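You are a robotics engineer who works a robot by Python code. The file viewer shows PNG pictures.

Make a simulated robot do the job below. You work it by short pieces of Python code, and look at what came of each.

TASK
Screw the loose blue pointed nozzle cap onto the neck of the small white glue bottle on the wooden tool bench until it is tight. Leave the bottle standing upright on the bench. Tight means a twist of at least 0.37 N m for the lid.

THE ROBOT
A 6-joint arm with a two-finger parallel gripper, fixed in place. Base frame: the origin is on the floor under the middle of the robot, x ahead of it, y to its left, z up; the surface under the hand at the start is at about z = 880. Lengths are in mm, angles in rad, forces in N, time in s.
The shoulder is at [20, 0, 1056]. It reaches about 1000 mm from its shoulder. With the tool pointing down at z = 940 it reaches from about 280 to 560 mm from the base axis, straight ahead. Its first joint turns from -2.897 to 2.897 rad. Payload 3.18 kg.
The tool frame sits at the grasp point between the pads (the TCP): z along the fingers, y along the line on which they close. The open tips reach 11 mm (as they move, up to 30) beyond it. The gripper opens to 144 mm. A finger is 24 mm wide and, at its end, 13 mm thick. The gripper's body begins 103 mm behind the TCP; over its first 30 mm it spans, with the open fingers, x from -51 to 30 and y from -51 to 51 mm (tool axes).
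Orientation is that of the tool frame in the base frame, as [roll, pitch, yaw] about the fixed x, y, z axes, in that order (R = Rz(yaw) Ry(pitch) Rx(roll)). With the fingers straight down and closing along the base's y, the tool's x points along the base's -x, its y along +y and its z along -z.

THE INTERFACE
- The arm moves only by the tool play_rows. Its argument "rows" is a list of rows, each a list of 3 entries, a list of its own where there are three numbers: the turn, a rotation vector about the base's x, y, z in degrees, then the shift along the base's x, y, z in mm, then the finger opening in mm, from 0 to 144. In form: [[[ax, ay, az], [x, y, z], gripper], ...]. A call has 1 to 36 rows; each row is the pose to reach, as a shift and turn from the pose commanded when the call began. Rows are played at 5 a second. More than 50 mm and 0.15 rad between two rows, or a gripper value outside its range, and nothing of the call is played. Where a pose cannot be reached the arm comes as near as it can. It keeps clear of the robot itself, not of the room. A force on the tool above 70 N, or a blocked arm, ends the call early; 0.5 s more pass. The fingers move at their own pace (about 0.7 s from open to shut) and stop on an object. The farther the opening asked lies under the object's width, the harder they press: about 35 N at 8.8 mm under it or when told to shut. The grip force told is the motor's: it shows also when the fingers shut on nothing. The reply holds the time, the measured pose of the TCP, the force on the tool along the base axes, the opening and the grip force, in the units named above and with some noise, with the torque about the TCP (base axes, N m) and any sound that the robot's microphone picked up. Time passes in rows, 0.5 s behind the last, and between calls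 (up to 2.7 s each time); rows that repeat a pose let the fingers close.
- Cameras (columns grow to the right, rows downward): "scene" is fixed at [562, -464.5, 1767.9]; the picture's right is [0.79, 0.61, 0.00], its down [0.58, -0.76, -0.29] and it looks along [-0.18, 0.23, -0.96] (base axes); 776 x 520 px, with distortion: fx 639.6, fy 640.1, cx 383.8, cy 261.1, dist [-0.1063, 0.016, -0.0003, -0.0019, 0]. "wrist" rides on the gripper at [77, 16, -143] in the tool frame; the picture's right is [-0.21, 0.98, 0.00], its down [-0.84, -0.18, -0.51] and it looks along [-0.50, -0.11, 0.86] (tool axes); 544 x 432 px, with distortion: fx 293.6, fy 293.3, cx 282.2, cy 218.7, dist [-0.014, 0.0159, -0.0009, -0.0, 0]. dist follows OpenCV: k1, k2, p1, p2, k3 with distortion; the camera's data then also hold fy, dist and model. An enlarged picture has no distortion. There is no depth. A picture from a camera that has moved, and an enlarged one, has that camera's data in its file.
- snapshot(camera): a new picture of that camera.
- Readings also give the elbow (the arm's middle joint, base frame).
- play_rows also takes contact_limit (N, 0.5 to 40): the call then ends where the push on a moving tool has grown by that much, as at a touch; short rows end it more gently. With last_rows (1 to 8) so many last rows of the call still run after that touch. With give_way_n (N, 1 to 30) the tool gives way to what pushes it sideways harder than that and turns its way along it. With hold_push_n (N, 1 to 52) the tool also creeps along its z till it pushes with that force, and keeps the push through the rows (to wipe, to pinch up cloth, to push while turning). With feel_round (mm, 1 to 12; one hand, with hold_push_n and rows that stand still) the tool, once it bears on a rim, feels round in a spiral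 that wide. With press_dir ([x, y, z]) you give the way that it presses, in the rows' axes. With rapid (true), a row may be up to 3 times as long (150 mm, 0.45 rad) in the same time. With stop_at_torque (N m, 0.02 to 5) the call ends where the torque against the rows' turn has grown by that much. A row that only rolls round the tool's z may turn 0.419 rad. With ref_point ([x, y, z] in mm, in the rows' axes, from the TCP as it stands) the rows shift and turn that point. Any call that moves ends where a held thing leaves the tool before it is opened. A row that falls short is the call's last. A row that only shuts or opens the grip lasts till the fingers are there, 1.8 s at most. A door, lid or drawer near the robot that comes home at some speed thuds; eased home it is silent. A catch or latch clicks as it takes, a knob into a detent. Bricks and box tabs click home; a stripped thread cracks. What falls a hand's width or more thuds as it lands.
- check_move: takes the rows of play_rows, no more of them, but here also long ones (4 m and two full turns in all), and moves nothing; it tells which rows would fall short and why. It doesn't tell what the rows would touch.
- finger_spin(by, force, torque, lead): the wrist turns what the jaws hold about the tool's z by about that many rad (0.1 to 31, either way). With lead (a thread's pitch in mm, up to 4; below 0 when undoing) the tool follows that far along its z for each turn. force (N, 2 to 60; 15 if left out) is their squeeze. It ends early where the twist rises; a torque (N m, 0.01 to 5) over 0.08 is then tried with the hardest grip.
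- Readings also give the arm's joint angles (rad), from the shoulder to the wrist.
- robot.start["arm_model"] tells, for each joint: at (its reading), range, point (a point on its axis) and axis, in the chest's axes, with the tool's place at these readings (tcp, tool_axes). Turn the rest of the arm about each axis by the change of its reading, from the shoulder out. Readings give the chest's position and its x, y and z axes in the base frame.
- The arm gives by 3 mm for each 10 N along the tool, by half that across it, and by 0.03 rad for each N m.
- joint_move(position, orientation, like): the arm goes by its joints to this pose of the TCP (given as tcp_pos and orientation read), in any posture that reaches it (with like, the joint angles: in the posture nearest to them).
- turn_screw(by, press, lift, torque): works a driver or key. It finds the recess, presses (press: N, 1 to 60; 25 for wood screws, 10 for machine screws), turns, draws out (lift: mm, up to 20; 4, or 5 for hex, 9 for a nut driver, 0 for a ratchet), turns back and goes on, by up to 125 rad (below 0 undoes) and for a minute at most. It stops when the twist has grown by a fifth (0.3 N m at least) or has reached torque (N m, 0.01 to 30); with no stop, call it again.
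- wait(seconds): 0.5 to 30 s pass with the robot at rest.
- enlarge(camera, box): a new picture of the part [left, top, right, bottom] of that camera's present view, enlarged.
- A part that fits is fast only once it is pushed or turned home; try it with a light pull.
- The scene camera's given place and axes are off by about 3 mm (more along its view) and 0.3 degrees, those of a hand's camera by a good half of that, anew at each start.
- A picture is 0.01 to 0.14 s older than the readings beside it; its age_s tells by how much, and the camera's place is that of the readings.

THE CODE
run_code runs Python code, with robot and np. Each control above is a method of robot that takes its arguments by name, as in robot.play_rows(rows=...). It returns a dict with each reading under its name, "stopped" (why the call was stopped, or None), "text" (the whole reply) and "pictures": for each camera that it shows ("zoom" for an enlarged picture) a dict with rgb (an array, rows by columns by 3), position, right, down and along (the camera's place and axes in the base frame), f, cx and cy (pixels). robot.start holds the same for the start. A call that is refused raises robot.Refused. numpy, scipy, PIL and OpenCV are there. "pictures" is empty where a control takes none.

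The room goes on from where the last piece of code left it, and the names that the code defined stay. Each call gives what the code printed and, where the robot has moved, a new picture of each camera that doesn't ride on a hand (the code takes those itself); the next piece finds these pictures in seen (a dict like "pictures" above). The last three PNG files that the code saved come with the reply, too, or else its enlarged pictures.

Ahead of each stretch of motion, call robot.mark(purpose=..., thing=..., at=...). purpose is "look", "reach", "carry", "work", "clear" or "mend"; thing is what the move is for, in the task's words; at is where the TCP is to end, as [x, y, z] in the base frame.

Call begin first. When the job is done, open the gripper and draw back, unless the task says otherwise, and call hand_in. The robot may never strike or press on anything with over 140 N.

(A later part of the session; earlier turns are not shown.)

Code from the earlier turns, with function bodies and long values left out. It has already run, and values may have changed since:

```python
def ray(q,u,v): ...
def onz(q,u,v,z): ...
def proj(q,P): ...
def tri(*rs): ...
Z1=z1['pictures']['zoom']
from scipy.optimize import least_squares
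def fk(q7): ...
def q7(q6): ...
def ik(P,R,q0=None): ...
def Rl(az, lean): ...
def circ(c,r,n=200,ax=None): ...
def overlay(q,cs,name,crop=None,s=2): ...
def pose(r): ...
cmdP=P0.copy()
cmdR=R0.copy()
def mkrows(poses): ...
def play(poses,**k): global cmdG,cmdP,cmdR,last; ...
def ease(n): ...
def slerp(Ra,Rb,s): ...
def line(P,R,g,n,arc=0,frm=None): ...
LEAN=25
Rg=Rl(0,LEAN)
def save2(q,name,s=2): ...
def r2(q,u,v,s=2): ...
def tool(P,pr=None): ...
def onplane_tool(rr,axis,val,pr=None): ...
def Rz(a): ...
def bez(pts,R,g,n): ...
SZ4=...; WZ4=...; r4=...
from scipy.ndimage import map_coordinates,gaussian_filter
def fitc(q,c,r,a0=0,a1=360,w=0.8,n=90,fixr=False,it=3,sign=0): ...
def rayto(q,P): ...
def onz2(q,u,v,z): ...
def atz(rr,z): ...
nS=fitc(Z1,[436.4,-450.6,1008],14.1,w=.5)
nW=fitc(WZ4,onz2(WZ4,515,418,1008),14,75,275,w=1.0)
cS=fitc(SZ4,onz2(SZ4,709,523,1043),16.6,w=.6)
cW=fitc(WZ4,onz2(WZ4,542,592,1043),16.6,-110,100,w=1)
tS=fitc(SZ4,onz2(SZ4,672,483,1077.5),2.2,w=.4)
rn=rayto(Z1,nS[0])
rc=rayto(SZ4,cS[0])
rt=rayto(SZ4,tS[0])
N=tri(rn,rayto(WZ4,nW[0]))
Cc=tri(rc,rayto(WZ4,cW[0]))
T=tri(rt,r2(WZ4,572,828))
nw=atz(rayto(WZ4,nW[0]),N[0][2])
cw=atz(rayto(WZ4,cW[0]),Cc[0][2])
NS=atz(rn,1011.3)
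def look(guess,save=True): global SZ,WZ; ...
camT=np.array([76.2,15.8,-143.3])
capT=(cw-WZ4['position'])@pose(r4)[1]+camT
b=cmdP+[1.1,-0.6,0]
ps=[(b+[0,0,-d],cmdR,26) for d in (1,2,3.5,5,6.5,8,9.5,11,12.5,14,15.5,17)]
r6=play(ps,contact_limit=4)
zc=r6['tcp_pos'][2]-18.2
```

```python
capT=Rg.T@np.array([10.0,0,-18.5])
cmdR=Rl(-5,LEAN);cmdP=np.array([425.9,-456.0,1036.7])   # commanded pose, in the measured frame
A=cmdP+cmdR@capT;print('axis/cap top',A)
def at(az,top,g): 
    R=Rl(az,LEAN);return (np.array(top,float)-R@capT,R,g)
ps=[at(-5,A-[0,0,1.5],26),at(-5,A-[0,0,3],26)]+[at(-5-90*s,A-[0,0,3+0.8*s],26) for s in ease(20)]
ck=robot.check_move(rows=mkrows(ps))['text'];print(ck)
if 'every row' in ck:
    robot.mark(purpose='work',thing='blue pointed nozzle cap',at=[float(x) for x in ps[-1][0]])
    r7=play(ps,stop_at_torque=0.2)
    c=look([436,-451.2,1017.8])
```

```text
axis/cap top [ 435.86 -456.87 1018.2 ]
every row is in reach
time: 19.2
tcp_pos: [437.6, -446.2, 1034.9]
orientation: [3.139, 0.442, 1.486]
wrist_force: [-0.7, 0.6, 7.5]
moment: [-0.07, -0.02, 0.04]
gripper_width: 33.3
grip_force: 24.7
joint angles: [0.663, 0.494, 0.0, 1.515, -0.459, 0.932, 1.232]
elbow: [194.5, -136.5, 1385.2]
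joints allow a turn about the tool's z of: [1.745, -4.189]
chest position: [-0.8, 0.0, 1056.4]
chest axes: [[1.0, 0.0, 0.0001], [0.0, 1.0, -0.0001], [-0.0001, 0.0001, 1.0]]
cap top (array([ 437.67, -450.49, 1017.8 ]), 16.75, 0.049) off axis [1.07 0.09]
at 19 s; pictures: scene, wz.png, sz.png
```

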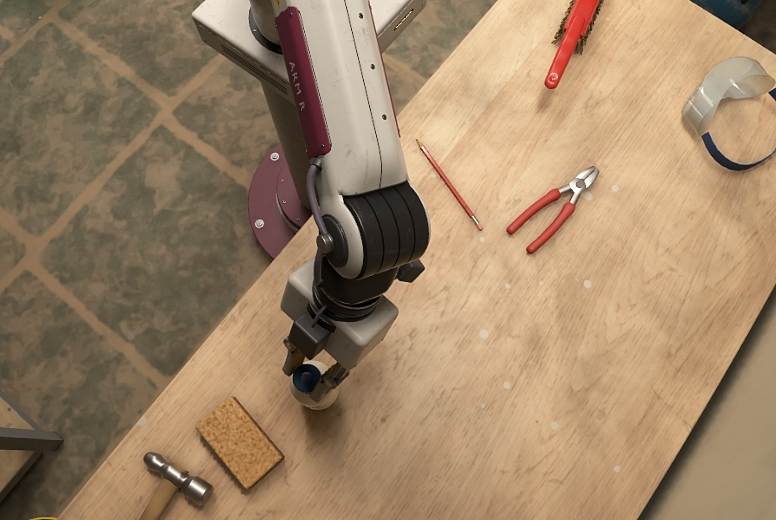

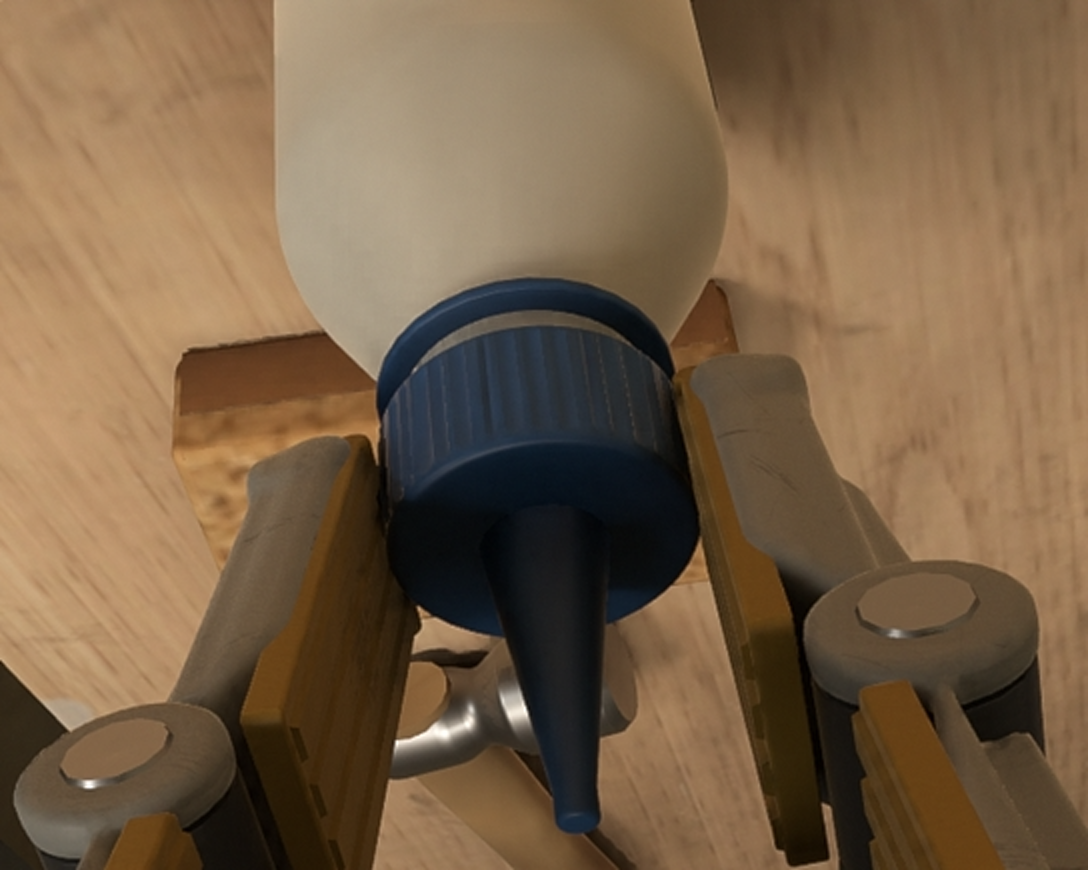

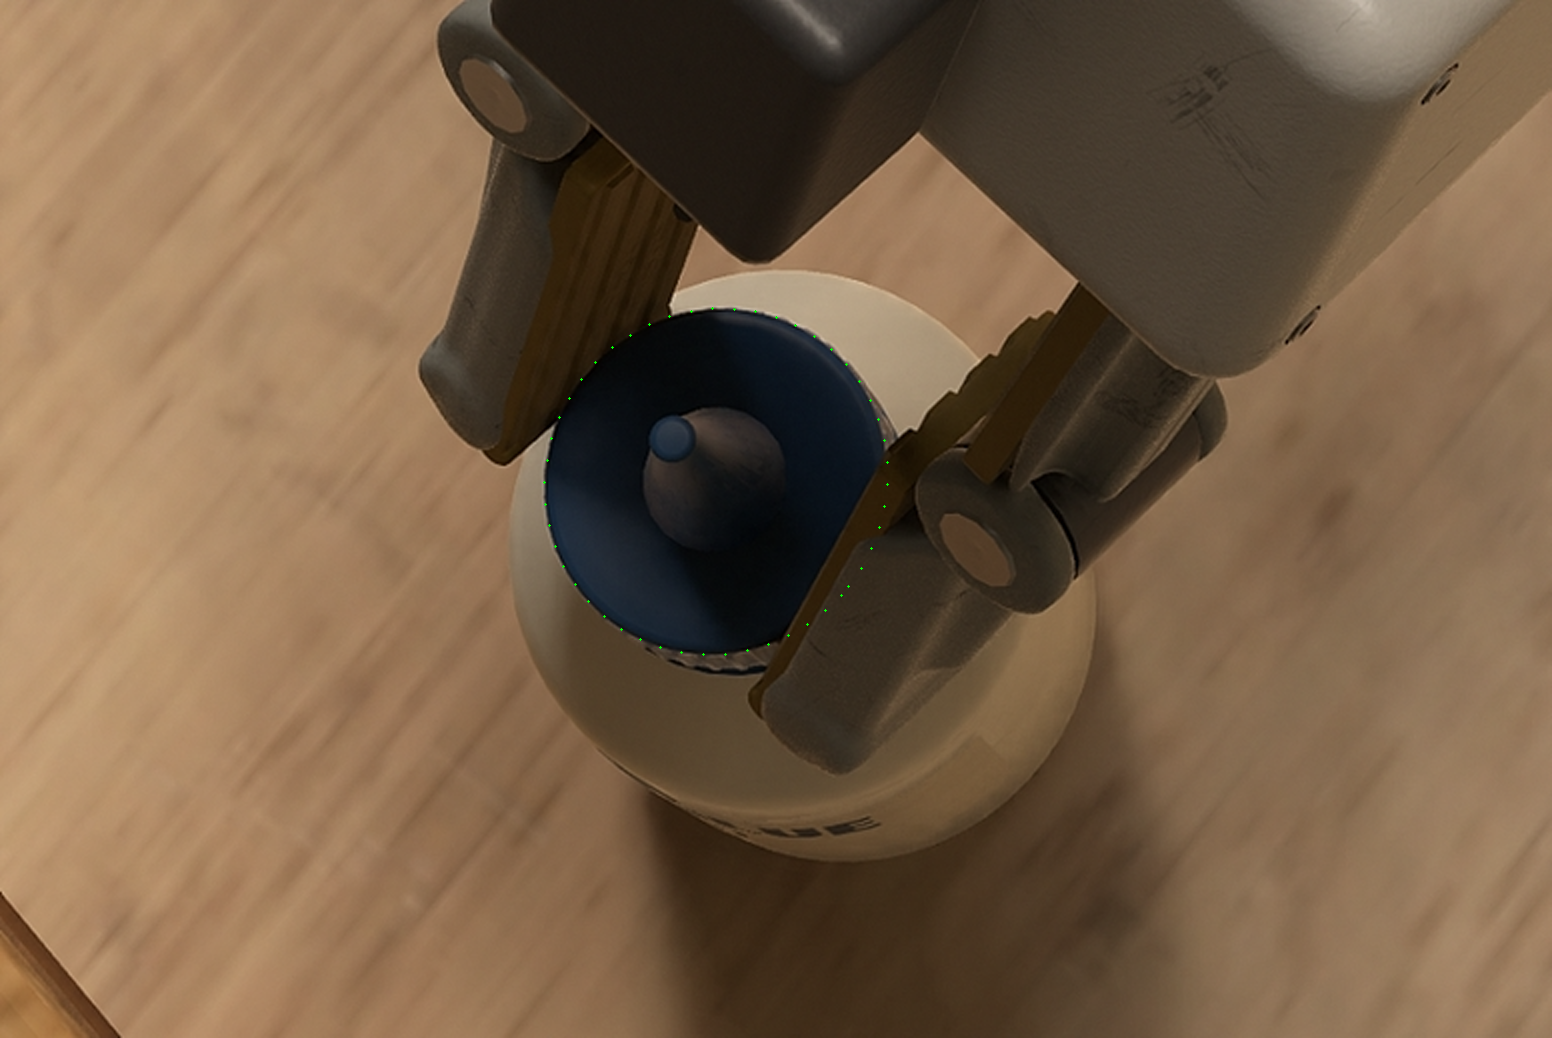

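```python
A=np.array([436.8,-456.4,1017.3])
ps=[at(-95,A-[0.9,0.4,1],36),at(-95,A-[0.6,0.3,0],48),at(-95,A,48)]+[at(-95+95*s,A,48) for s in ease(17)]
ck=robot.check_move(rows=mkrows(ps))['text'];print(ck)
if 'every row' in ck:
    robot.mark(purpose='work',thing='blue pointed nozzle cap',at=[float(x) for x in ps[-1][0]])
    r8=play(ps)
    c=look([437,-450.8,1017.5])
```

```text
every row is in reach
time: 23.6
tcp_pos: [426.0, -455.0, 1035.6]
orientation: [-3.139, 0.438, 3.139]
wrist_force: [0.2, -0.3, -0.2]
moment: [0.01, 0.0, -0.02]
gripper_width: 47.7
grip_force: 0.0
joint angles: [0.998, 0.496, 0.0, 1.513, 0.457, 0.934, -1.236]
elbow: [141.5, -187.5, 1383.2]
joints allow a turn about the tool's z of: [4.189, -1.745]
chest position: [-0.7, -0.1, 1056.4]
chest axes: [[1.0, 0.0, 0.0], [0.0, 1.0, 0.0], [0.0, 0.0, 1.0]]
cap top (array([ 437.55, -450.35, 1017.5 ]), 16.77, 0.025) off axis [0.95 0.23]
at 24 s; pictures: scene, wz.png, sz.png
```

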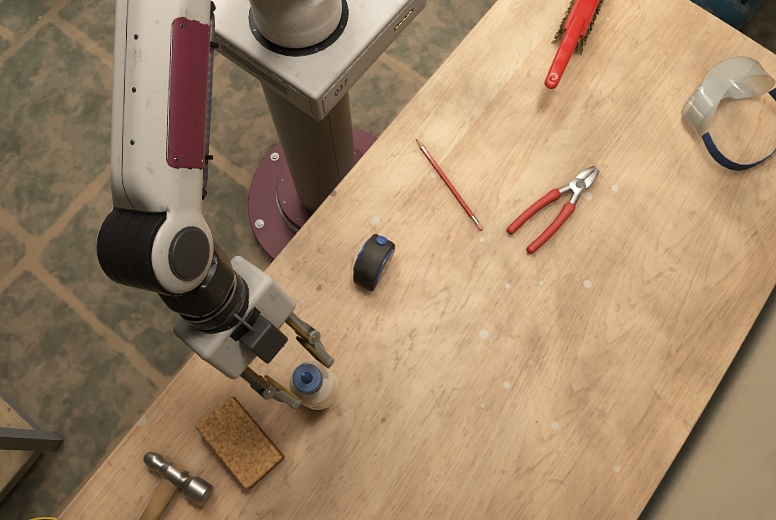

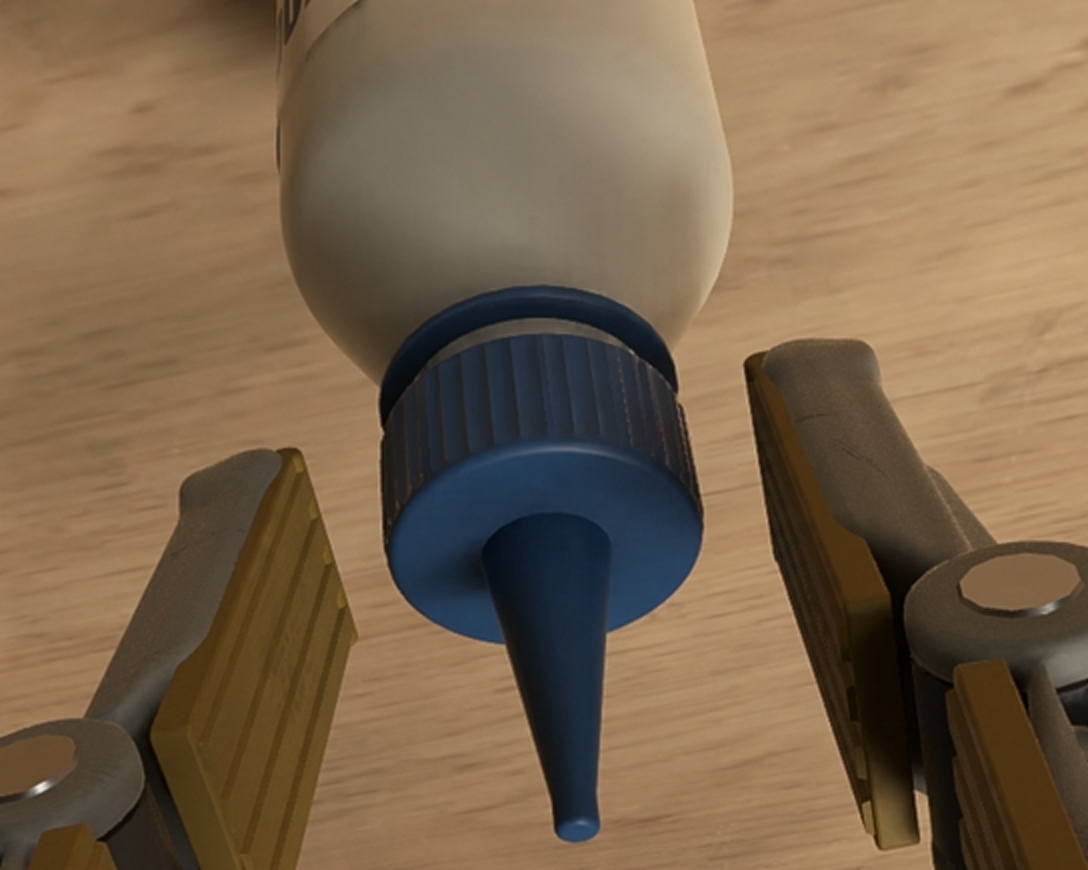

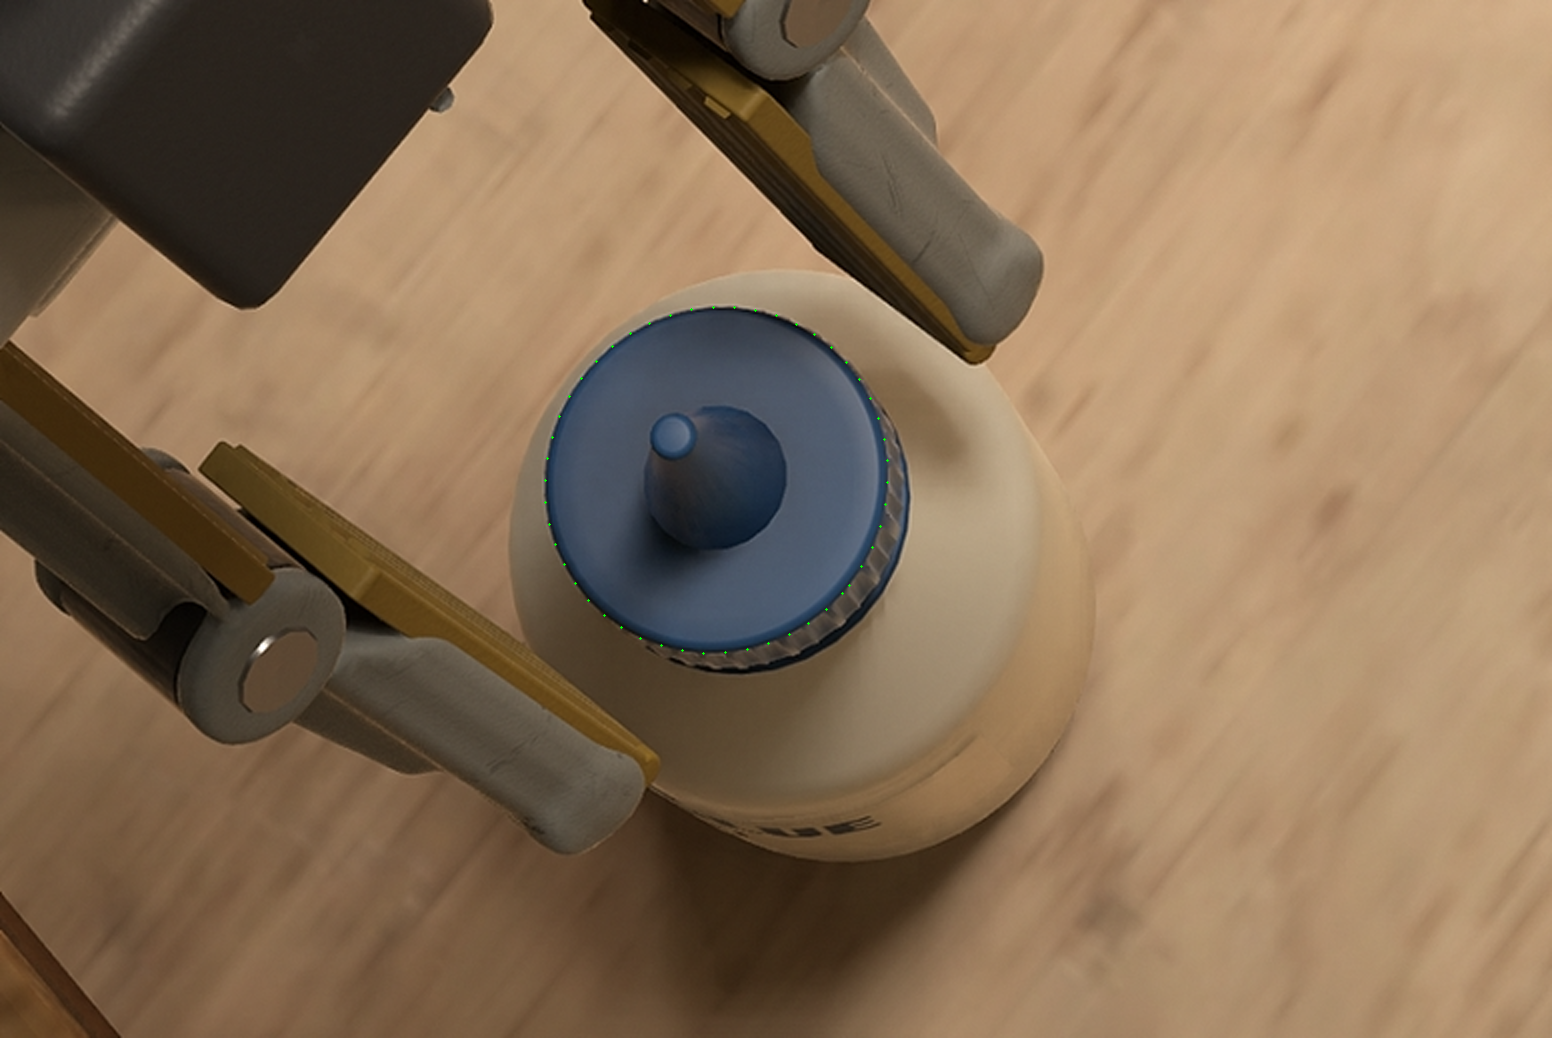

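```python
def stroke(A,press,g=24,a0=0,a1=-95,n=18,tq=0.2,drift=(-1.2,-0.3)):
    play([at(a0,A,38),at(a0,A,g),at(a0,A,g)])
    ps=[at(a0,A-[0,0,press/2],g),at(a0,A-[0,0,press],g)]+[at(a0+(a1-a0)*s,A+[drift[0]*s,drift[1]*s,-press-0.8*s],g) for s in ease(n)]
    return play(ps,stop_at_torque=tq)
A=np.array([437.5,-456.3,1016.3])
robot.mark(purpose='work',thing='blue pointed nozzle cap',at=[float(x) for x in at(-95,A,0)[0]])
r9=stroke(A,5)
c=look([437.5,-450.4,1016.7])
```

```text
time: 24.5
tcp_pos: [425.8, -454.7, 1035.3]
orientation: [-3.139, 0.44, 3.139]
wrist_force: [0.3, 0.0, 1.4]
mean force: [-0.01, -0.33, 0.3]
moment: [-0.05, 0.0, 0.0]
gripper_width: 33.2
grip_force: 30.7
joint angles: [0.997, 0.496, 0.0, 1.515, 0.459, 0.932, -1.234]
elbow: [141.5, -187.5, 1383.2]
joints allow a turn about the tool's z of: [4.189, -1.745]
chest position: [-0.7, -0.1, 1056.4]
chest axes: [[1.0, 0.0, 0.0], [0.0, 1.0, 0.0], [0.0, 0.0, 1.0]]
time: 28.8
tcp_pos: [437.7, -447.8, 1033.7]
orientation: [3.141, 0.444, 1.487]
wrist_force: [0.2, 1.5, 9.2]
moment: [-0.13, 0.02, 0.0]
gripper_width: 33.2
grip_force: 30.0
joint angles: [0.661, 0.497, 0.0, 1.515, -0.464, 0.929, 1.237]
elbow: [192.7, -135.3, 1385.4]
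joints allow a turn about the tool's z of: [1.745, -4.189]
chest position: [-0.8, 0.0, 1056.4]
chest axes: [[1.0, 0.0, 0.0001], [0.0, 1.0, -0.0001], [-0.0001, 0.0001, 1.0]]
cap top (array([ 437.88, -450.61, 1016.7 ]), 16.75, 0.051) off axis [ 1.28 -0.03]
at 29 s; pictures: scene, wz.png, sz.png
```

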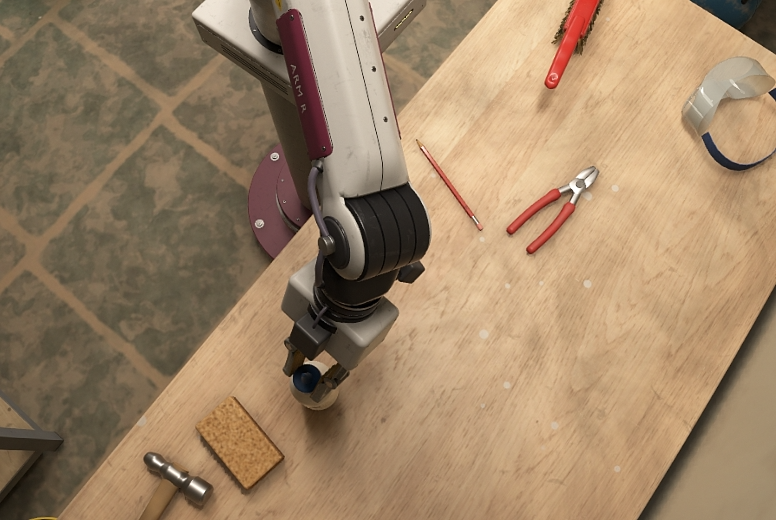

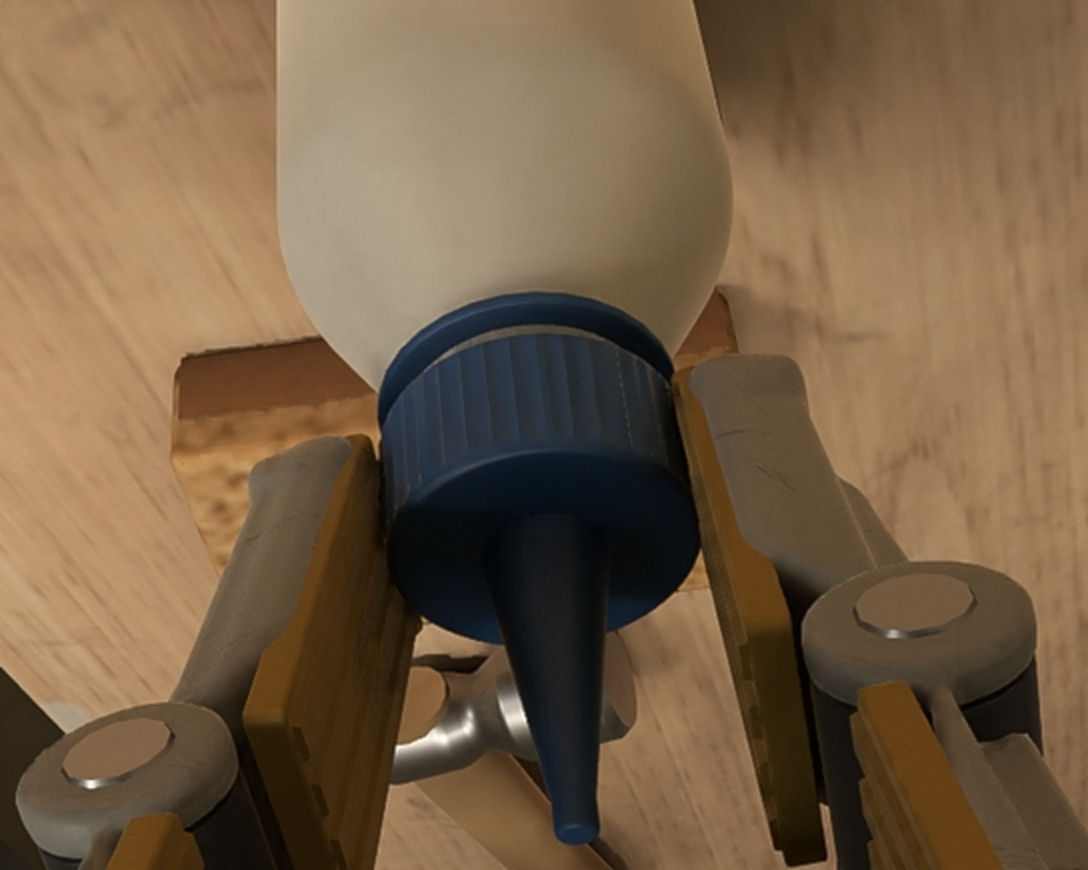

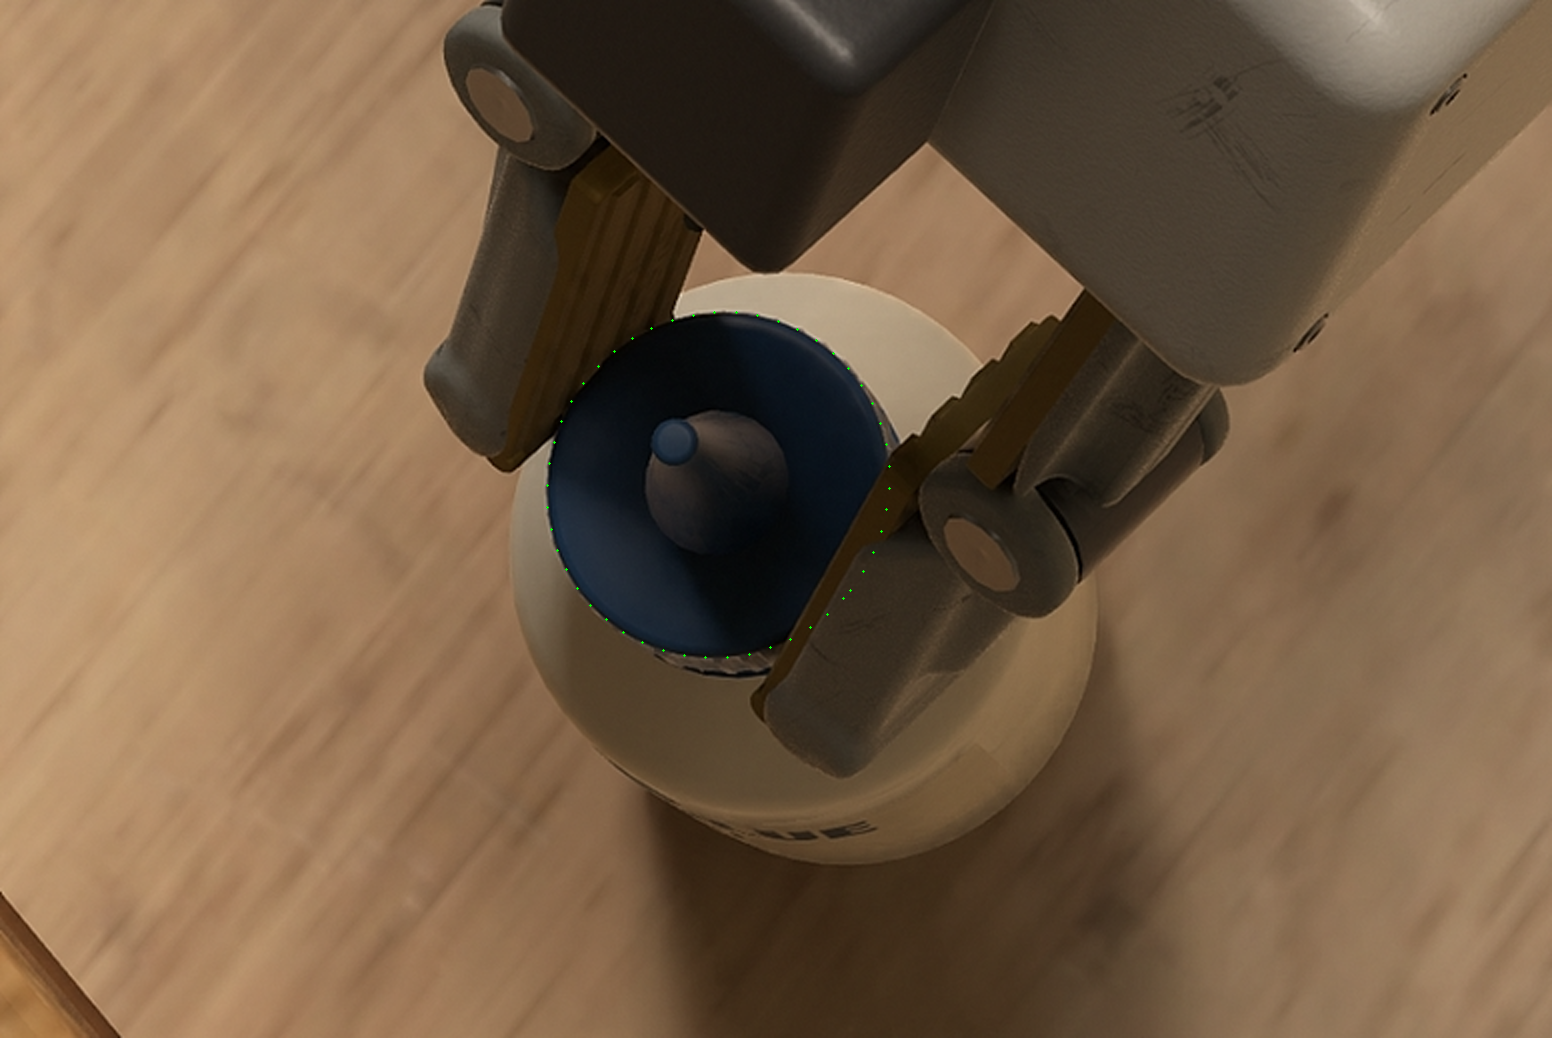

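```python
def back(A,a_from,a_to=0,g=24):
    top=cmdP+cmdR@capT
    up=np.array([top[0],top[1],A[2]-0.5])
    ps=[at(a_from,(top+up)/2,g),at(a_from,up,36),at(a_from,up,48),at(a_from,up,48)]+[at(a_from+(a_to-a_from)*s,up+(A-up)*s,48) for s in ease(max(4,int(np.ceil(abs(a_to-a_from)/5.6))))]
    return play(ps)
A=np.array([437.7,-456.5,1015.3])
r10=back(A,-95)
c=look([437.8,-450.6,1016.6],save=False);save2(WZ,'w0.png')
if np.linalg.norm(c[0][:2]-[437.8,-450.6])<1.5:
    r11=stroke(A,9.5,g=20,tq=0.15,drift=(-1.2,0.2))
    c=look([437.8,-450.6,1015.8])
```

```text
time: 33.6
tcp_pos: [430.4, -457.0, 1033.6]
orientation: [-3.139, 0.442, 3.14]
wrist_force: [-0.5, 0.3, -0.2]
moment: [0.02, -0.05, 0.03]
gripper_width: 47.6
grip_force: 0.1
joint angles: [0.995, 0.499, 0.0, 1.511, 0.461, 0.93, -1.234]
elbow: [138.4, -187.3, 1384.5]
joints allow a turn about the tool's z of: [4.189, -1.745]
chest position: [-0.7, -0.1, 1056.4]
chest axes: [[1.0, 0.0, 0.0], [0.0, 1.0, 0.0], [0.0, 0.0, 1.0]]
cap top (array([ 437.89, -450.53, 1016.6 ]), 16.77, 0.025) off axis [1.29 0.06]
time: 34.9
tcp_pos: [430.3, -456.8, 1033.5]
orientation: [3.14, 0.438, 3.14]
wrist_force: [0.4, 0.1, -0.7]
mean force: [-0.14, 0.3, 0.05]
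moment: [0.09, 0.06, 0.02]
gripper_width: 33.2
grip_force: 34.7
joint angles: [0.995, 0.501, 0.0, 1.508, 0.459, 0.935, -1.232]
elbow: [141.6, -186.9, 1381.1]
joints allow a turn about the tool's z of: [4.189, -1.745]
chest position: [-0.7, -0.1, 1056.4]
chest axes: [[1.0, 0.0, 0.0], [0.0, 1.0, 0.0], [0.0, 0.0, 1.0]]
time: 40.0
tcp_pos: [438.8, -446.2, 1032.4]
orientation: [3.139, 0.449, 1.489]
wrist_force: [-1.9, -1.3, 19.0]
moment: [-0.16, 0.27, 0.12]
gripper_width: 33.2
grip_force: 34.7
joint angles: [0.66, 0.496, 0.0, 1.525, -0.475, 0.918, 1.244]
elbow: [196.0, -134.6, 1381.5]
joints allow a turn about the tool's z of: [1.745, -4.189]
chest position: [-0.9, 0.1, 1056.4]
chest axes: [[1.0, 0.0, 0.0002], [0.0, 1.0, -0.0002], [-0.0002, 0.0002, 1.0]]
cap top (array([ 438.14, -449.64, 1015.8 ]), 16.75, 0.063) off axis [1.54 0.94]
at 40 s; pictures: scene, w0.png, wz.png, sz.png
```

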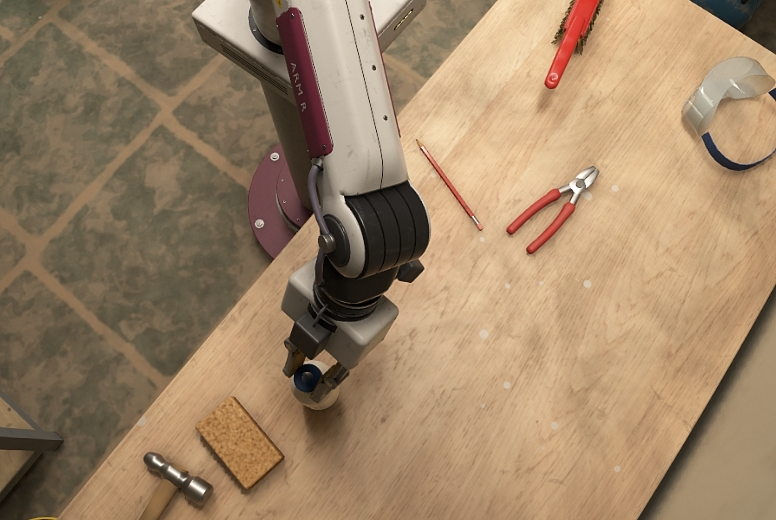

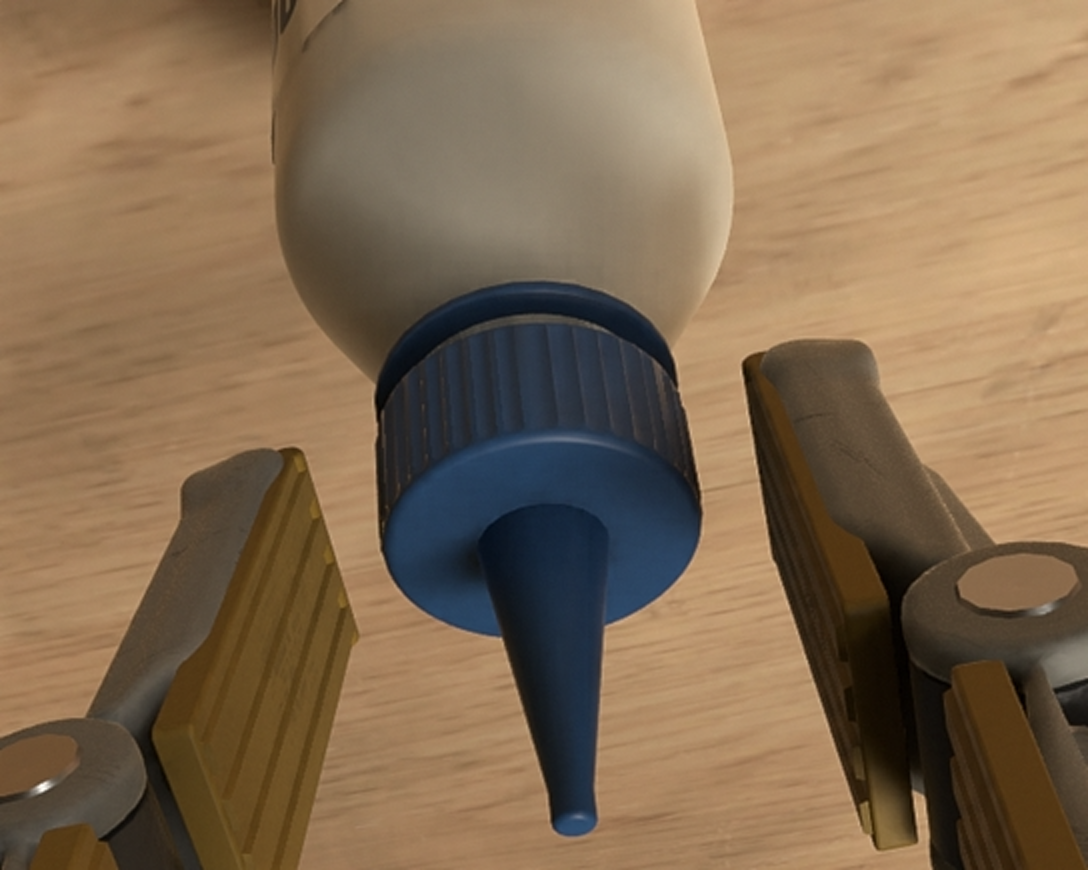

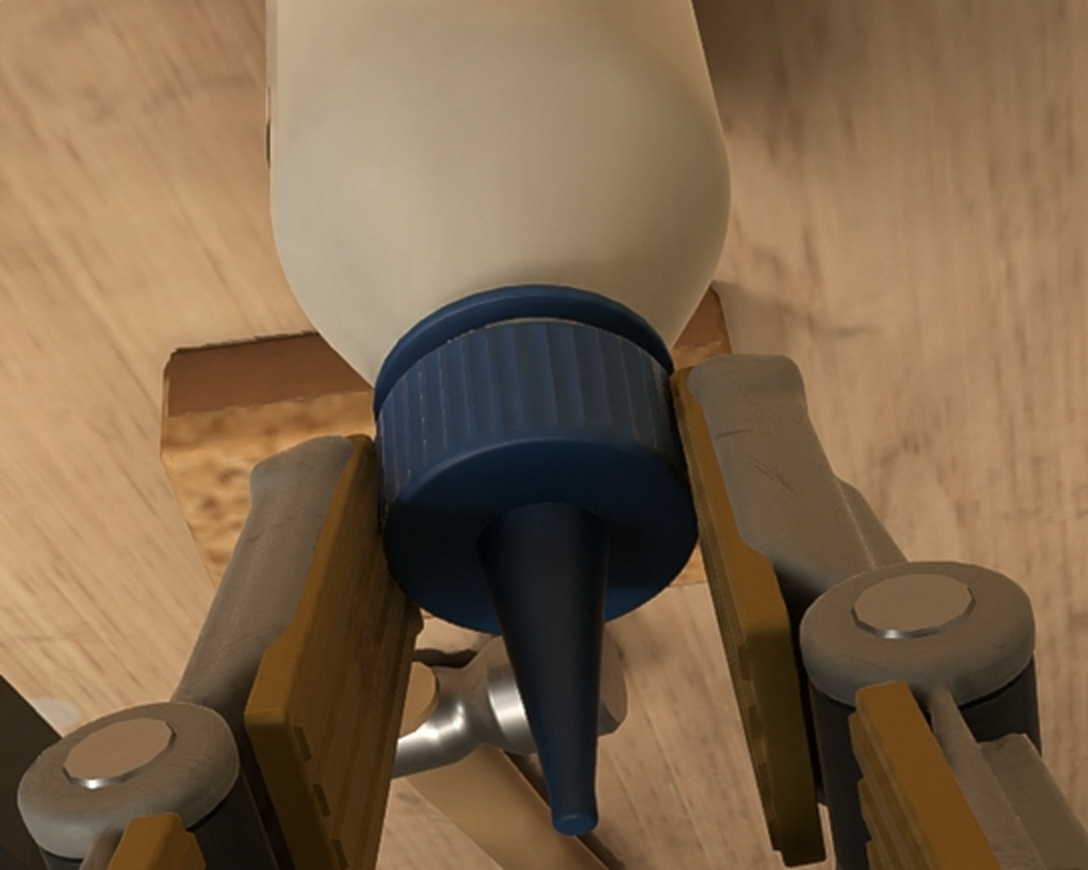

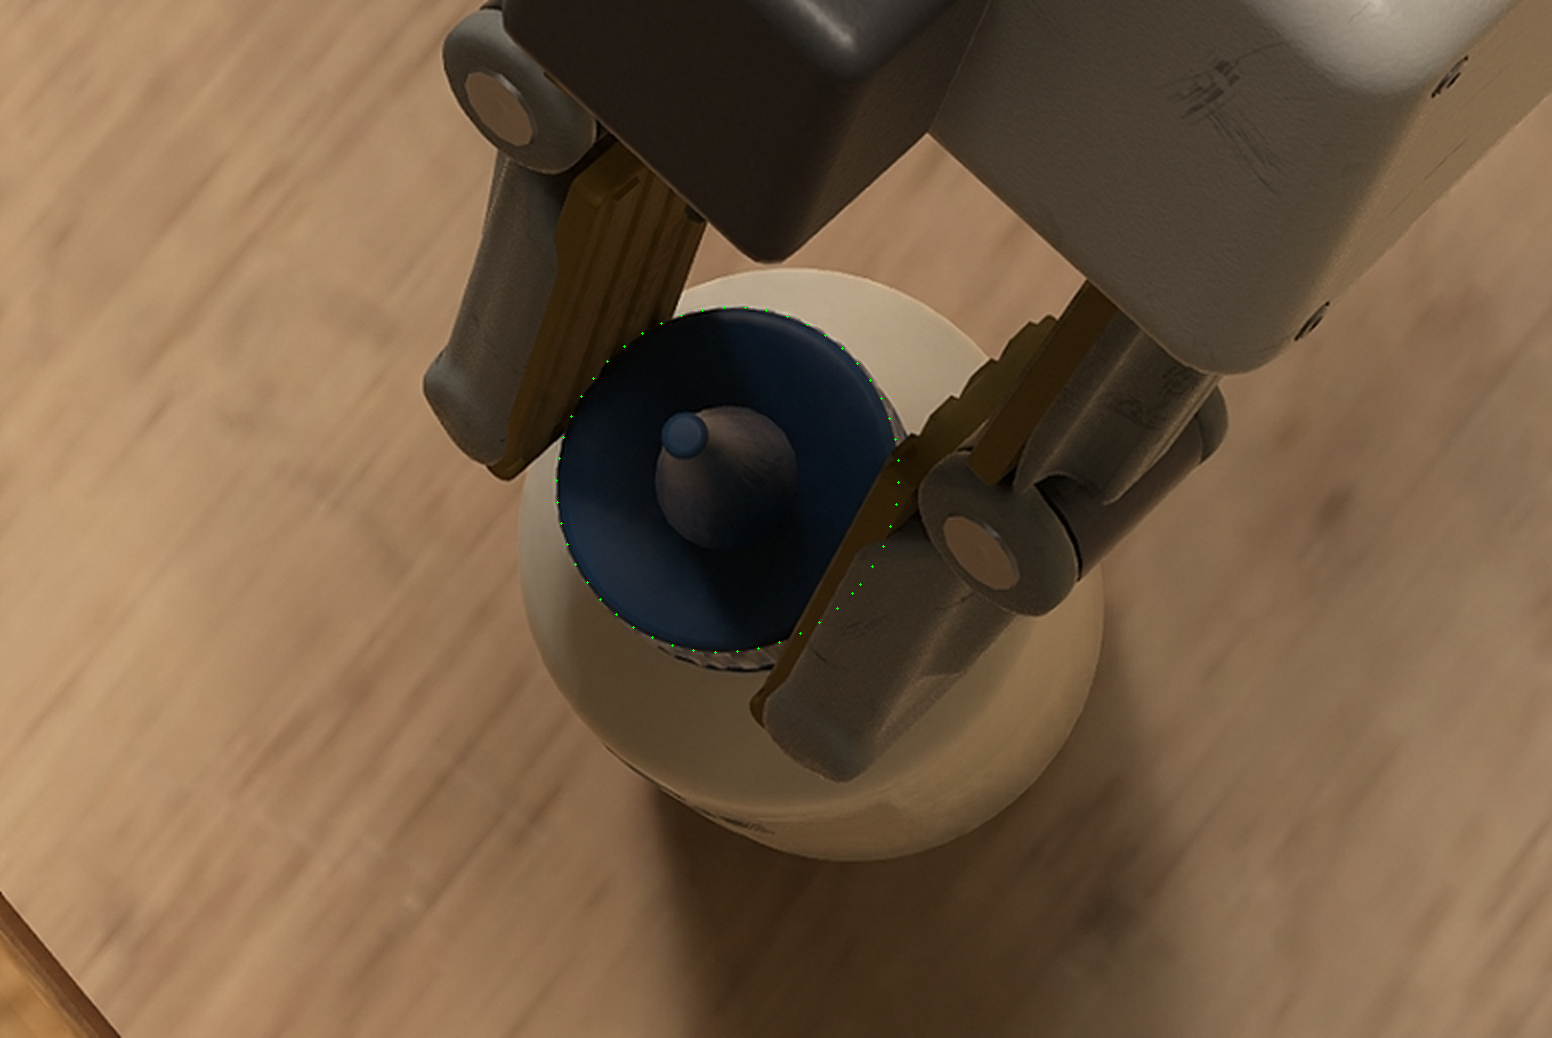

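```python
A=np.array([438.0,-455.8,1014.5])   # same height convention as the last grip
top=cmdP+cmdR@capT;up=np.array([top[0],top[1],A[2]-0.5])
ps=[at(-95,(top+up)/2,20),at(-95,up,36),at(-95,up,48),at(-95,up,48)]
def at2(az,lean,top,g,v):
    return (np.array(top,float)-Rz(az)@np.array(v),Rl(az,lean),g)
v0=np.array([10,0,-18.5]);v1=np.array([6.6,0,-14.6]);A2=np.array([437.8,-455.6,1015.7])
ps+=[at2(-95+73*s,25-7*s,up+(A2-up)*s,48,v0+(v1-v0)*s) for s in ease(14)]
ck=robot.check_move(rows=mkrows(ps))['text'];print(ck,[round(ik(*at2(a,18,A2,0,v1)[:2])[2],3) for a in (-22,-47,-70,-80)])
if 'every row' in ck:
    robot.mark(purpose='work',thing='blue pointed nozzle cap',at=[float(x) for x in ps[-1][0]])
    r12=play(ps)
    c=look([438,-449.8,1015.7])
```

```text
every row is in reach [np.float64(0.079), np.float64(0.143), np.float64(0.092), np.float64(0.04)]
time: 44.2
tcp_pos: [430.7, -452.8, 1029.5]
orientation: [3.139, 0.317, 2.759]
wrist_force: [0.6, 0.0, 0.2]
moment: [0.01, 0.01, -0.01]
gripper_width: 48.6
grip_force: 0.1
joint angles: [0.899, 0.482, 0.0, 1.515, 0.204, 0.878, -0.628]
elbow: [155.0, -166.8, 1388.4]
joints allow a turn about the tool's z of: [3.491, -2.269]
chest position: [-0.7, -0.1, 1056.4]
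chest axes: [[1.0, 0.0, 0.0], [0.0, 1.0, 0.0], [0.0, 0.0, 1.0]]
cap top (array([ 438.14, -449.6 , 1015.7 ]), 16.77, 0.025) off axis [1.54 0.98]
at 44 s; pictures: scene, wz.png, sz.png
```

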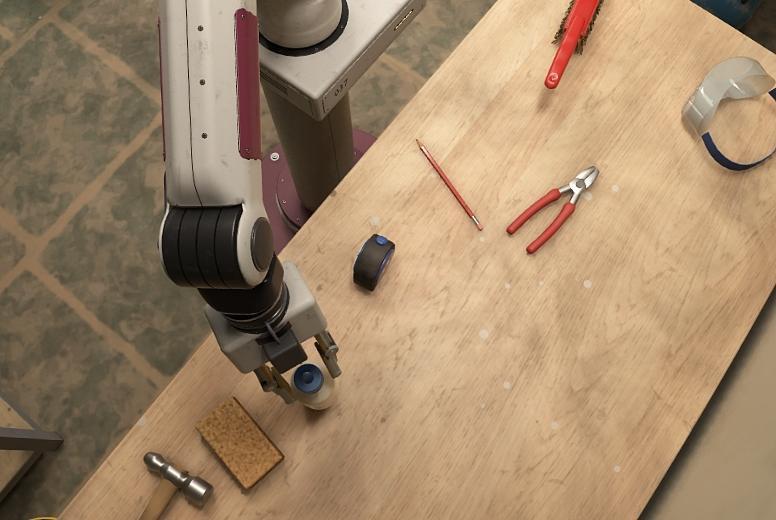

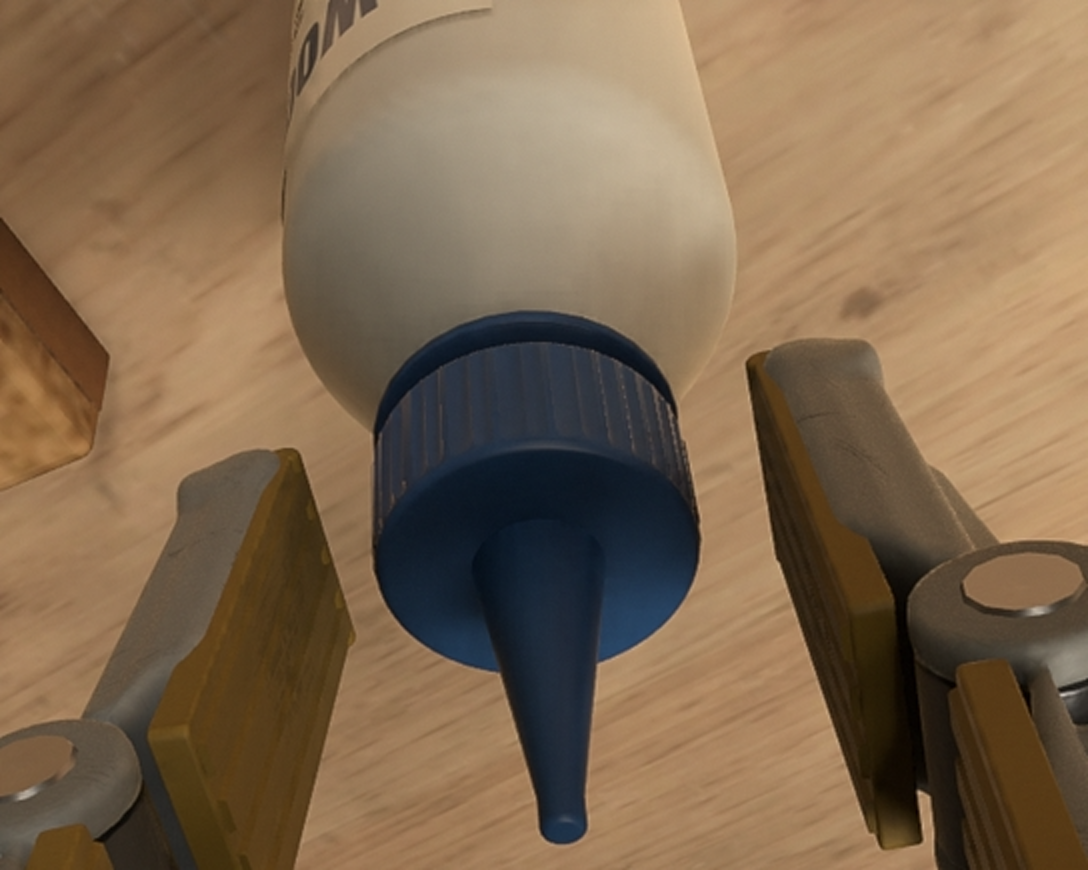

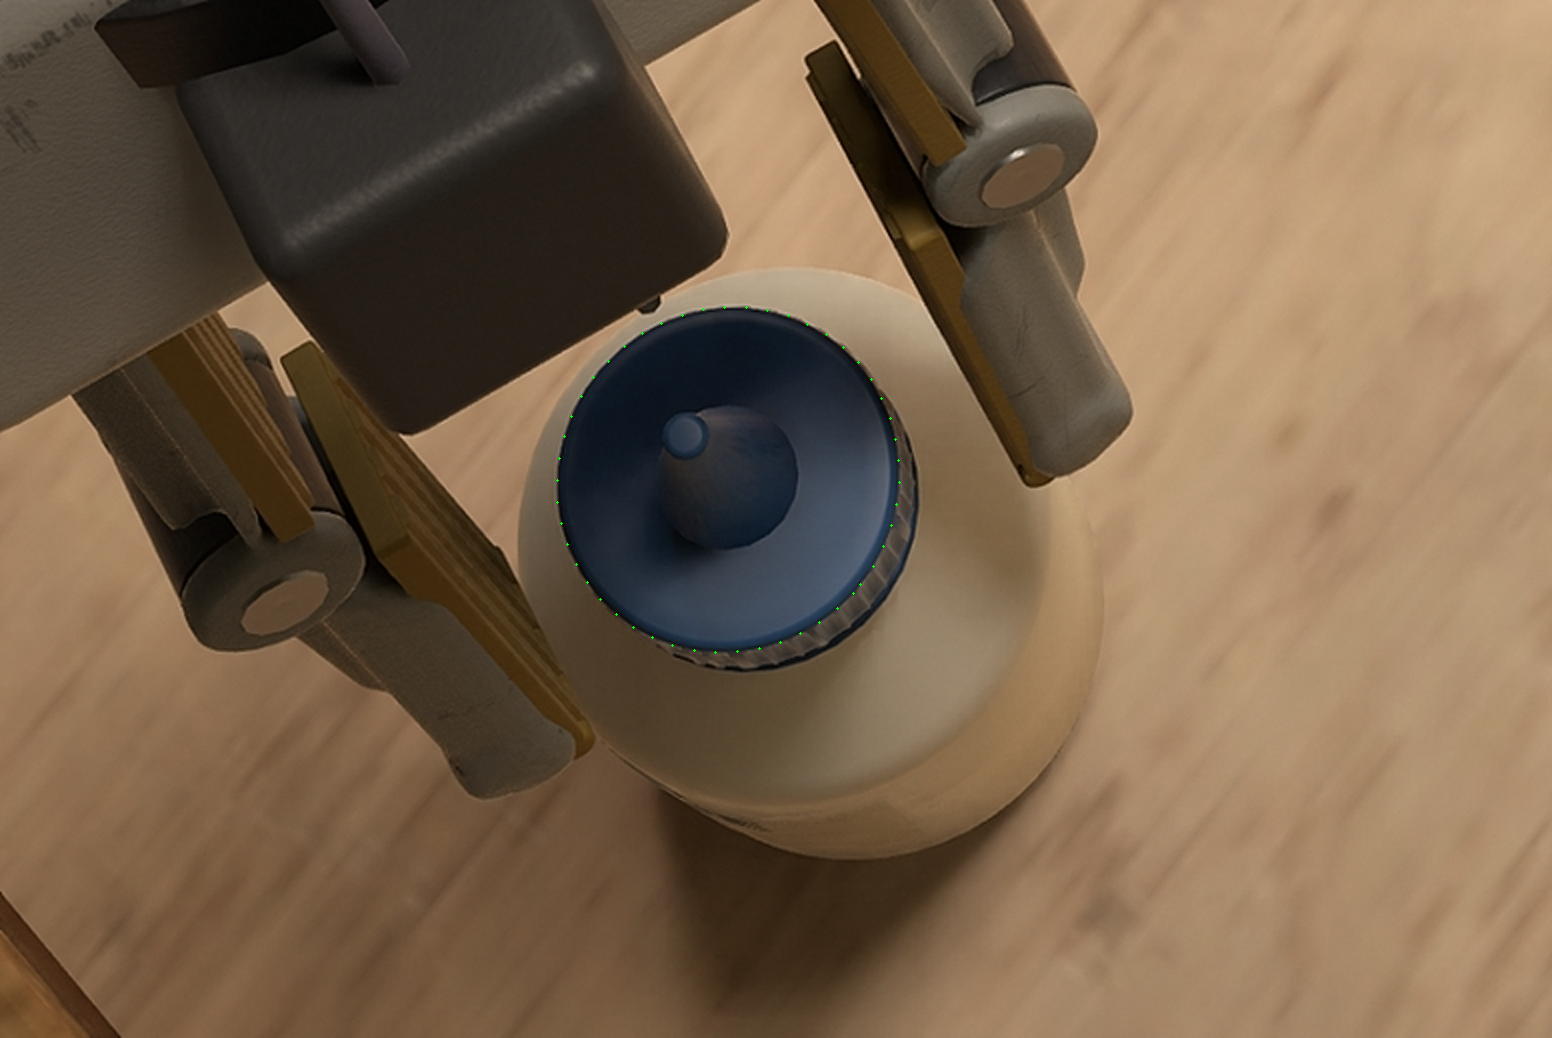

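```python
def load(r,az,v=v1):
    F=np.array(r.get('mean force',r['wrist_force']));M=np.array(r['moment'])
    rr=(Rz(az)@v+[0,0,-135.5])/1000
    Mb=M-np.cross(rr,F)
    print('F',F,'twist %.3f'%Mb[2],'centre of pressure',np.array([-Mb[1],Mb[0]])/max(F[2],1)*1000);return F,Mb
A2=A2+Rl(-22,18)[:,1]*-0.7
r13=play([at2(-22,18,A2,g,v1) for g in (38,15,15)])
WZg=robot.enlarge(camera='wrist',box=[210,100,355,250])['pictures']['zoom'];save2(WZg,'w0.png')
ps=[at2(-22,18-0.7*s,A2-[0,0,15*s],15,v1) for s in ease(6)];ps+=[ps[-1]]*2
r14=play(ps);load(r14,-22)
c=look([438,-449.8,1015.7])
```

```text
time: 45.5
tcp_pos: [431.8, -453.5, 1030.3]
orientation: [3.139, 0.317, 2.761]
wrist_force: [0.8, -0.5, -0.7]
mean force: [0.3, 0.12, -0.25]
moment: [0.04, 0.02, -0.01]
gripper_width: 33.6
grip_force: 34.9
joint angles: [0.902, 0.482, 0.0, 1.515, 0.206, 0.876, -0.632]
elbow: [152.9, -171.9, 1387.2]
joints allow a turn about the tool's z of: [3.491, -2.269]
chest position: [-0.7, -0.1, 1056.4]
chest axes: [[1.0, 0.0, 0.0], [0.0, 1.0, 0.0], [0.0, 0.0, 1.0]]
time: 47.6
tcp_pos: [431.9, -453.2, 1030.1]
orientation: [3.141, 0.315, 2.761]
wrist_force: [-2.1, 4.1, 30.0]
mean force: [-2.78, 4.16, 30.75]
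moment: [0.13, -0.18, 0.01]
gripper_width: 33.6
grip_force: 35.2
joint angles: [0.901, 0.487, 0.0, 1.508, 0.201, 0.881, -0.627]
elbow: [153.8, -173.6, 1385.9]
joints allow a turn about the tool's z of: [3.491, -2.269]
chest position: [-1.1, 0.3, 1056.4]
chest axes: [[1.0, 0.0, 0.0004], [0.0, 1.0, -0.0004], [-0.0004, 0.0004, 1.0]]
F [-2.78  4.16 30.75] twist -0.009 centre of pressure [ 13.3  -13.61]
cap top (array([ 438.61, -450.46, 1015.7 ]), 16.77, 0.028) off axis [2.01 0.12]
at 48 s; pictures: scene, w0.png, wz.png, sz.png
```

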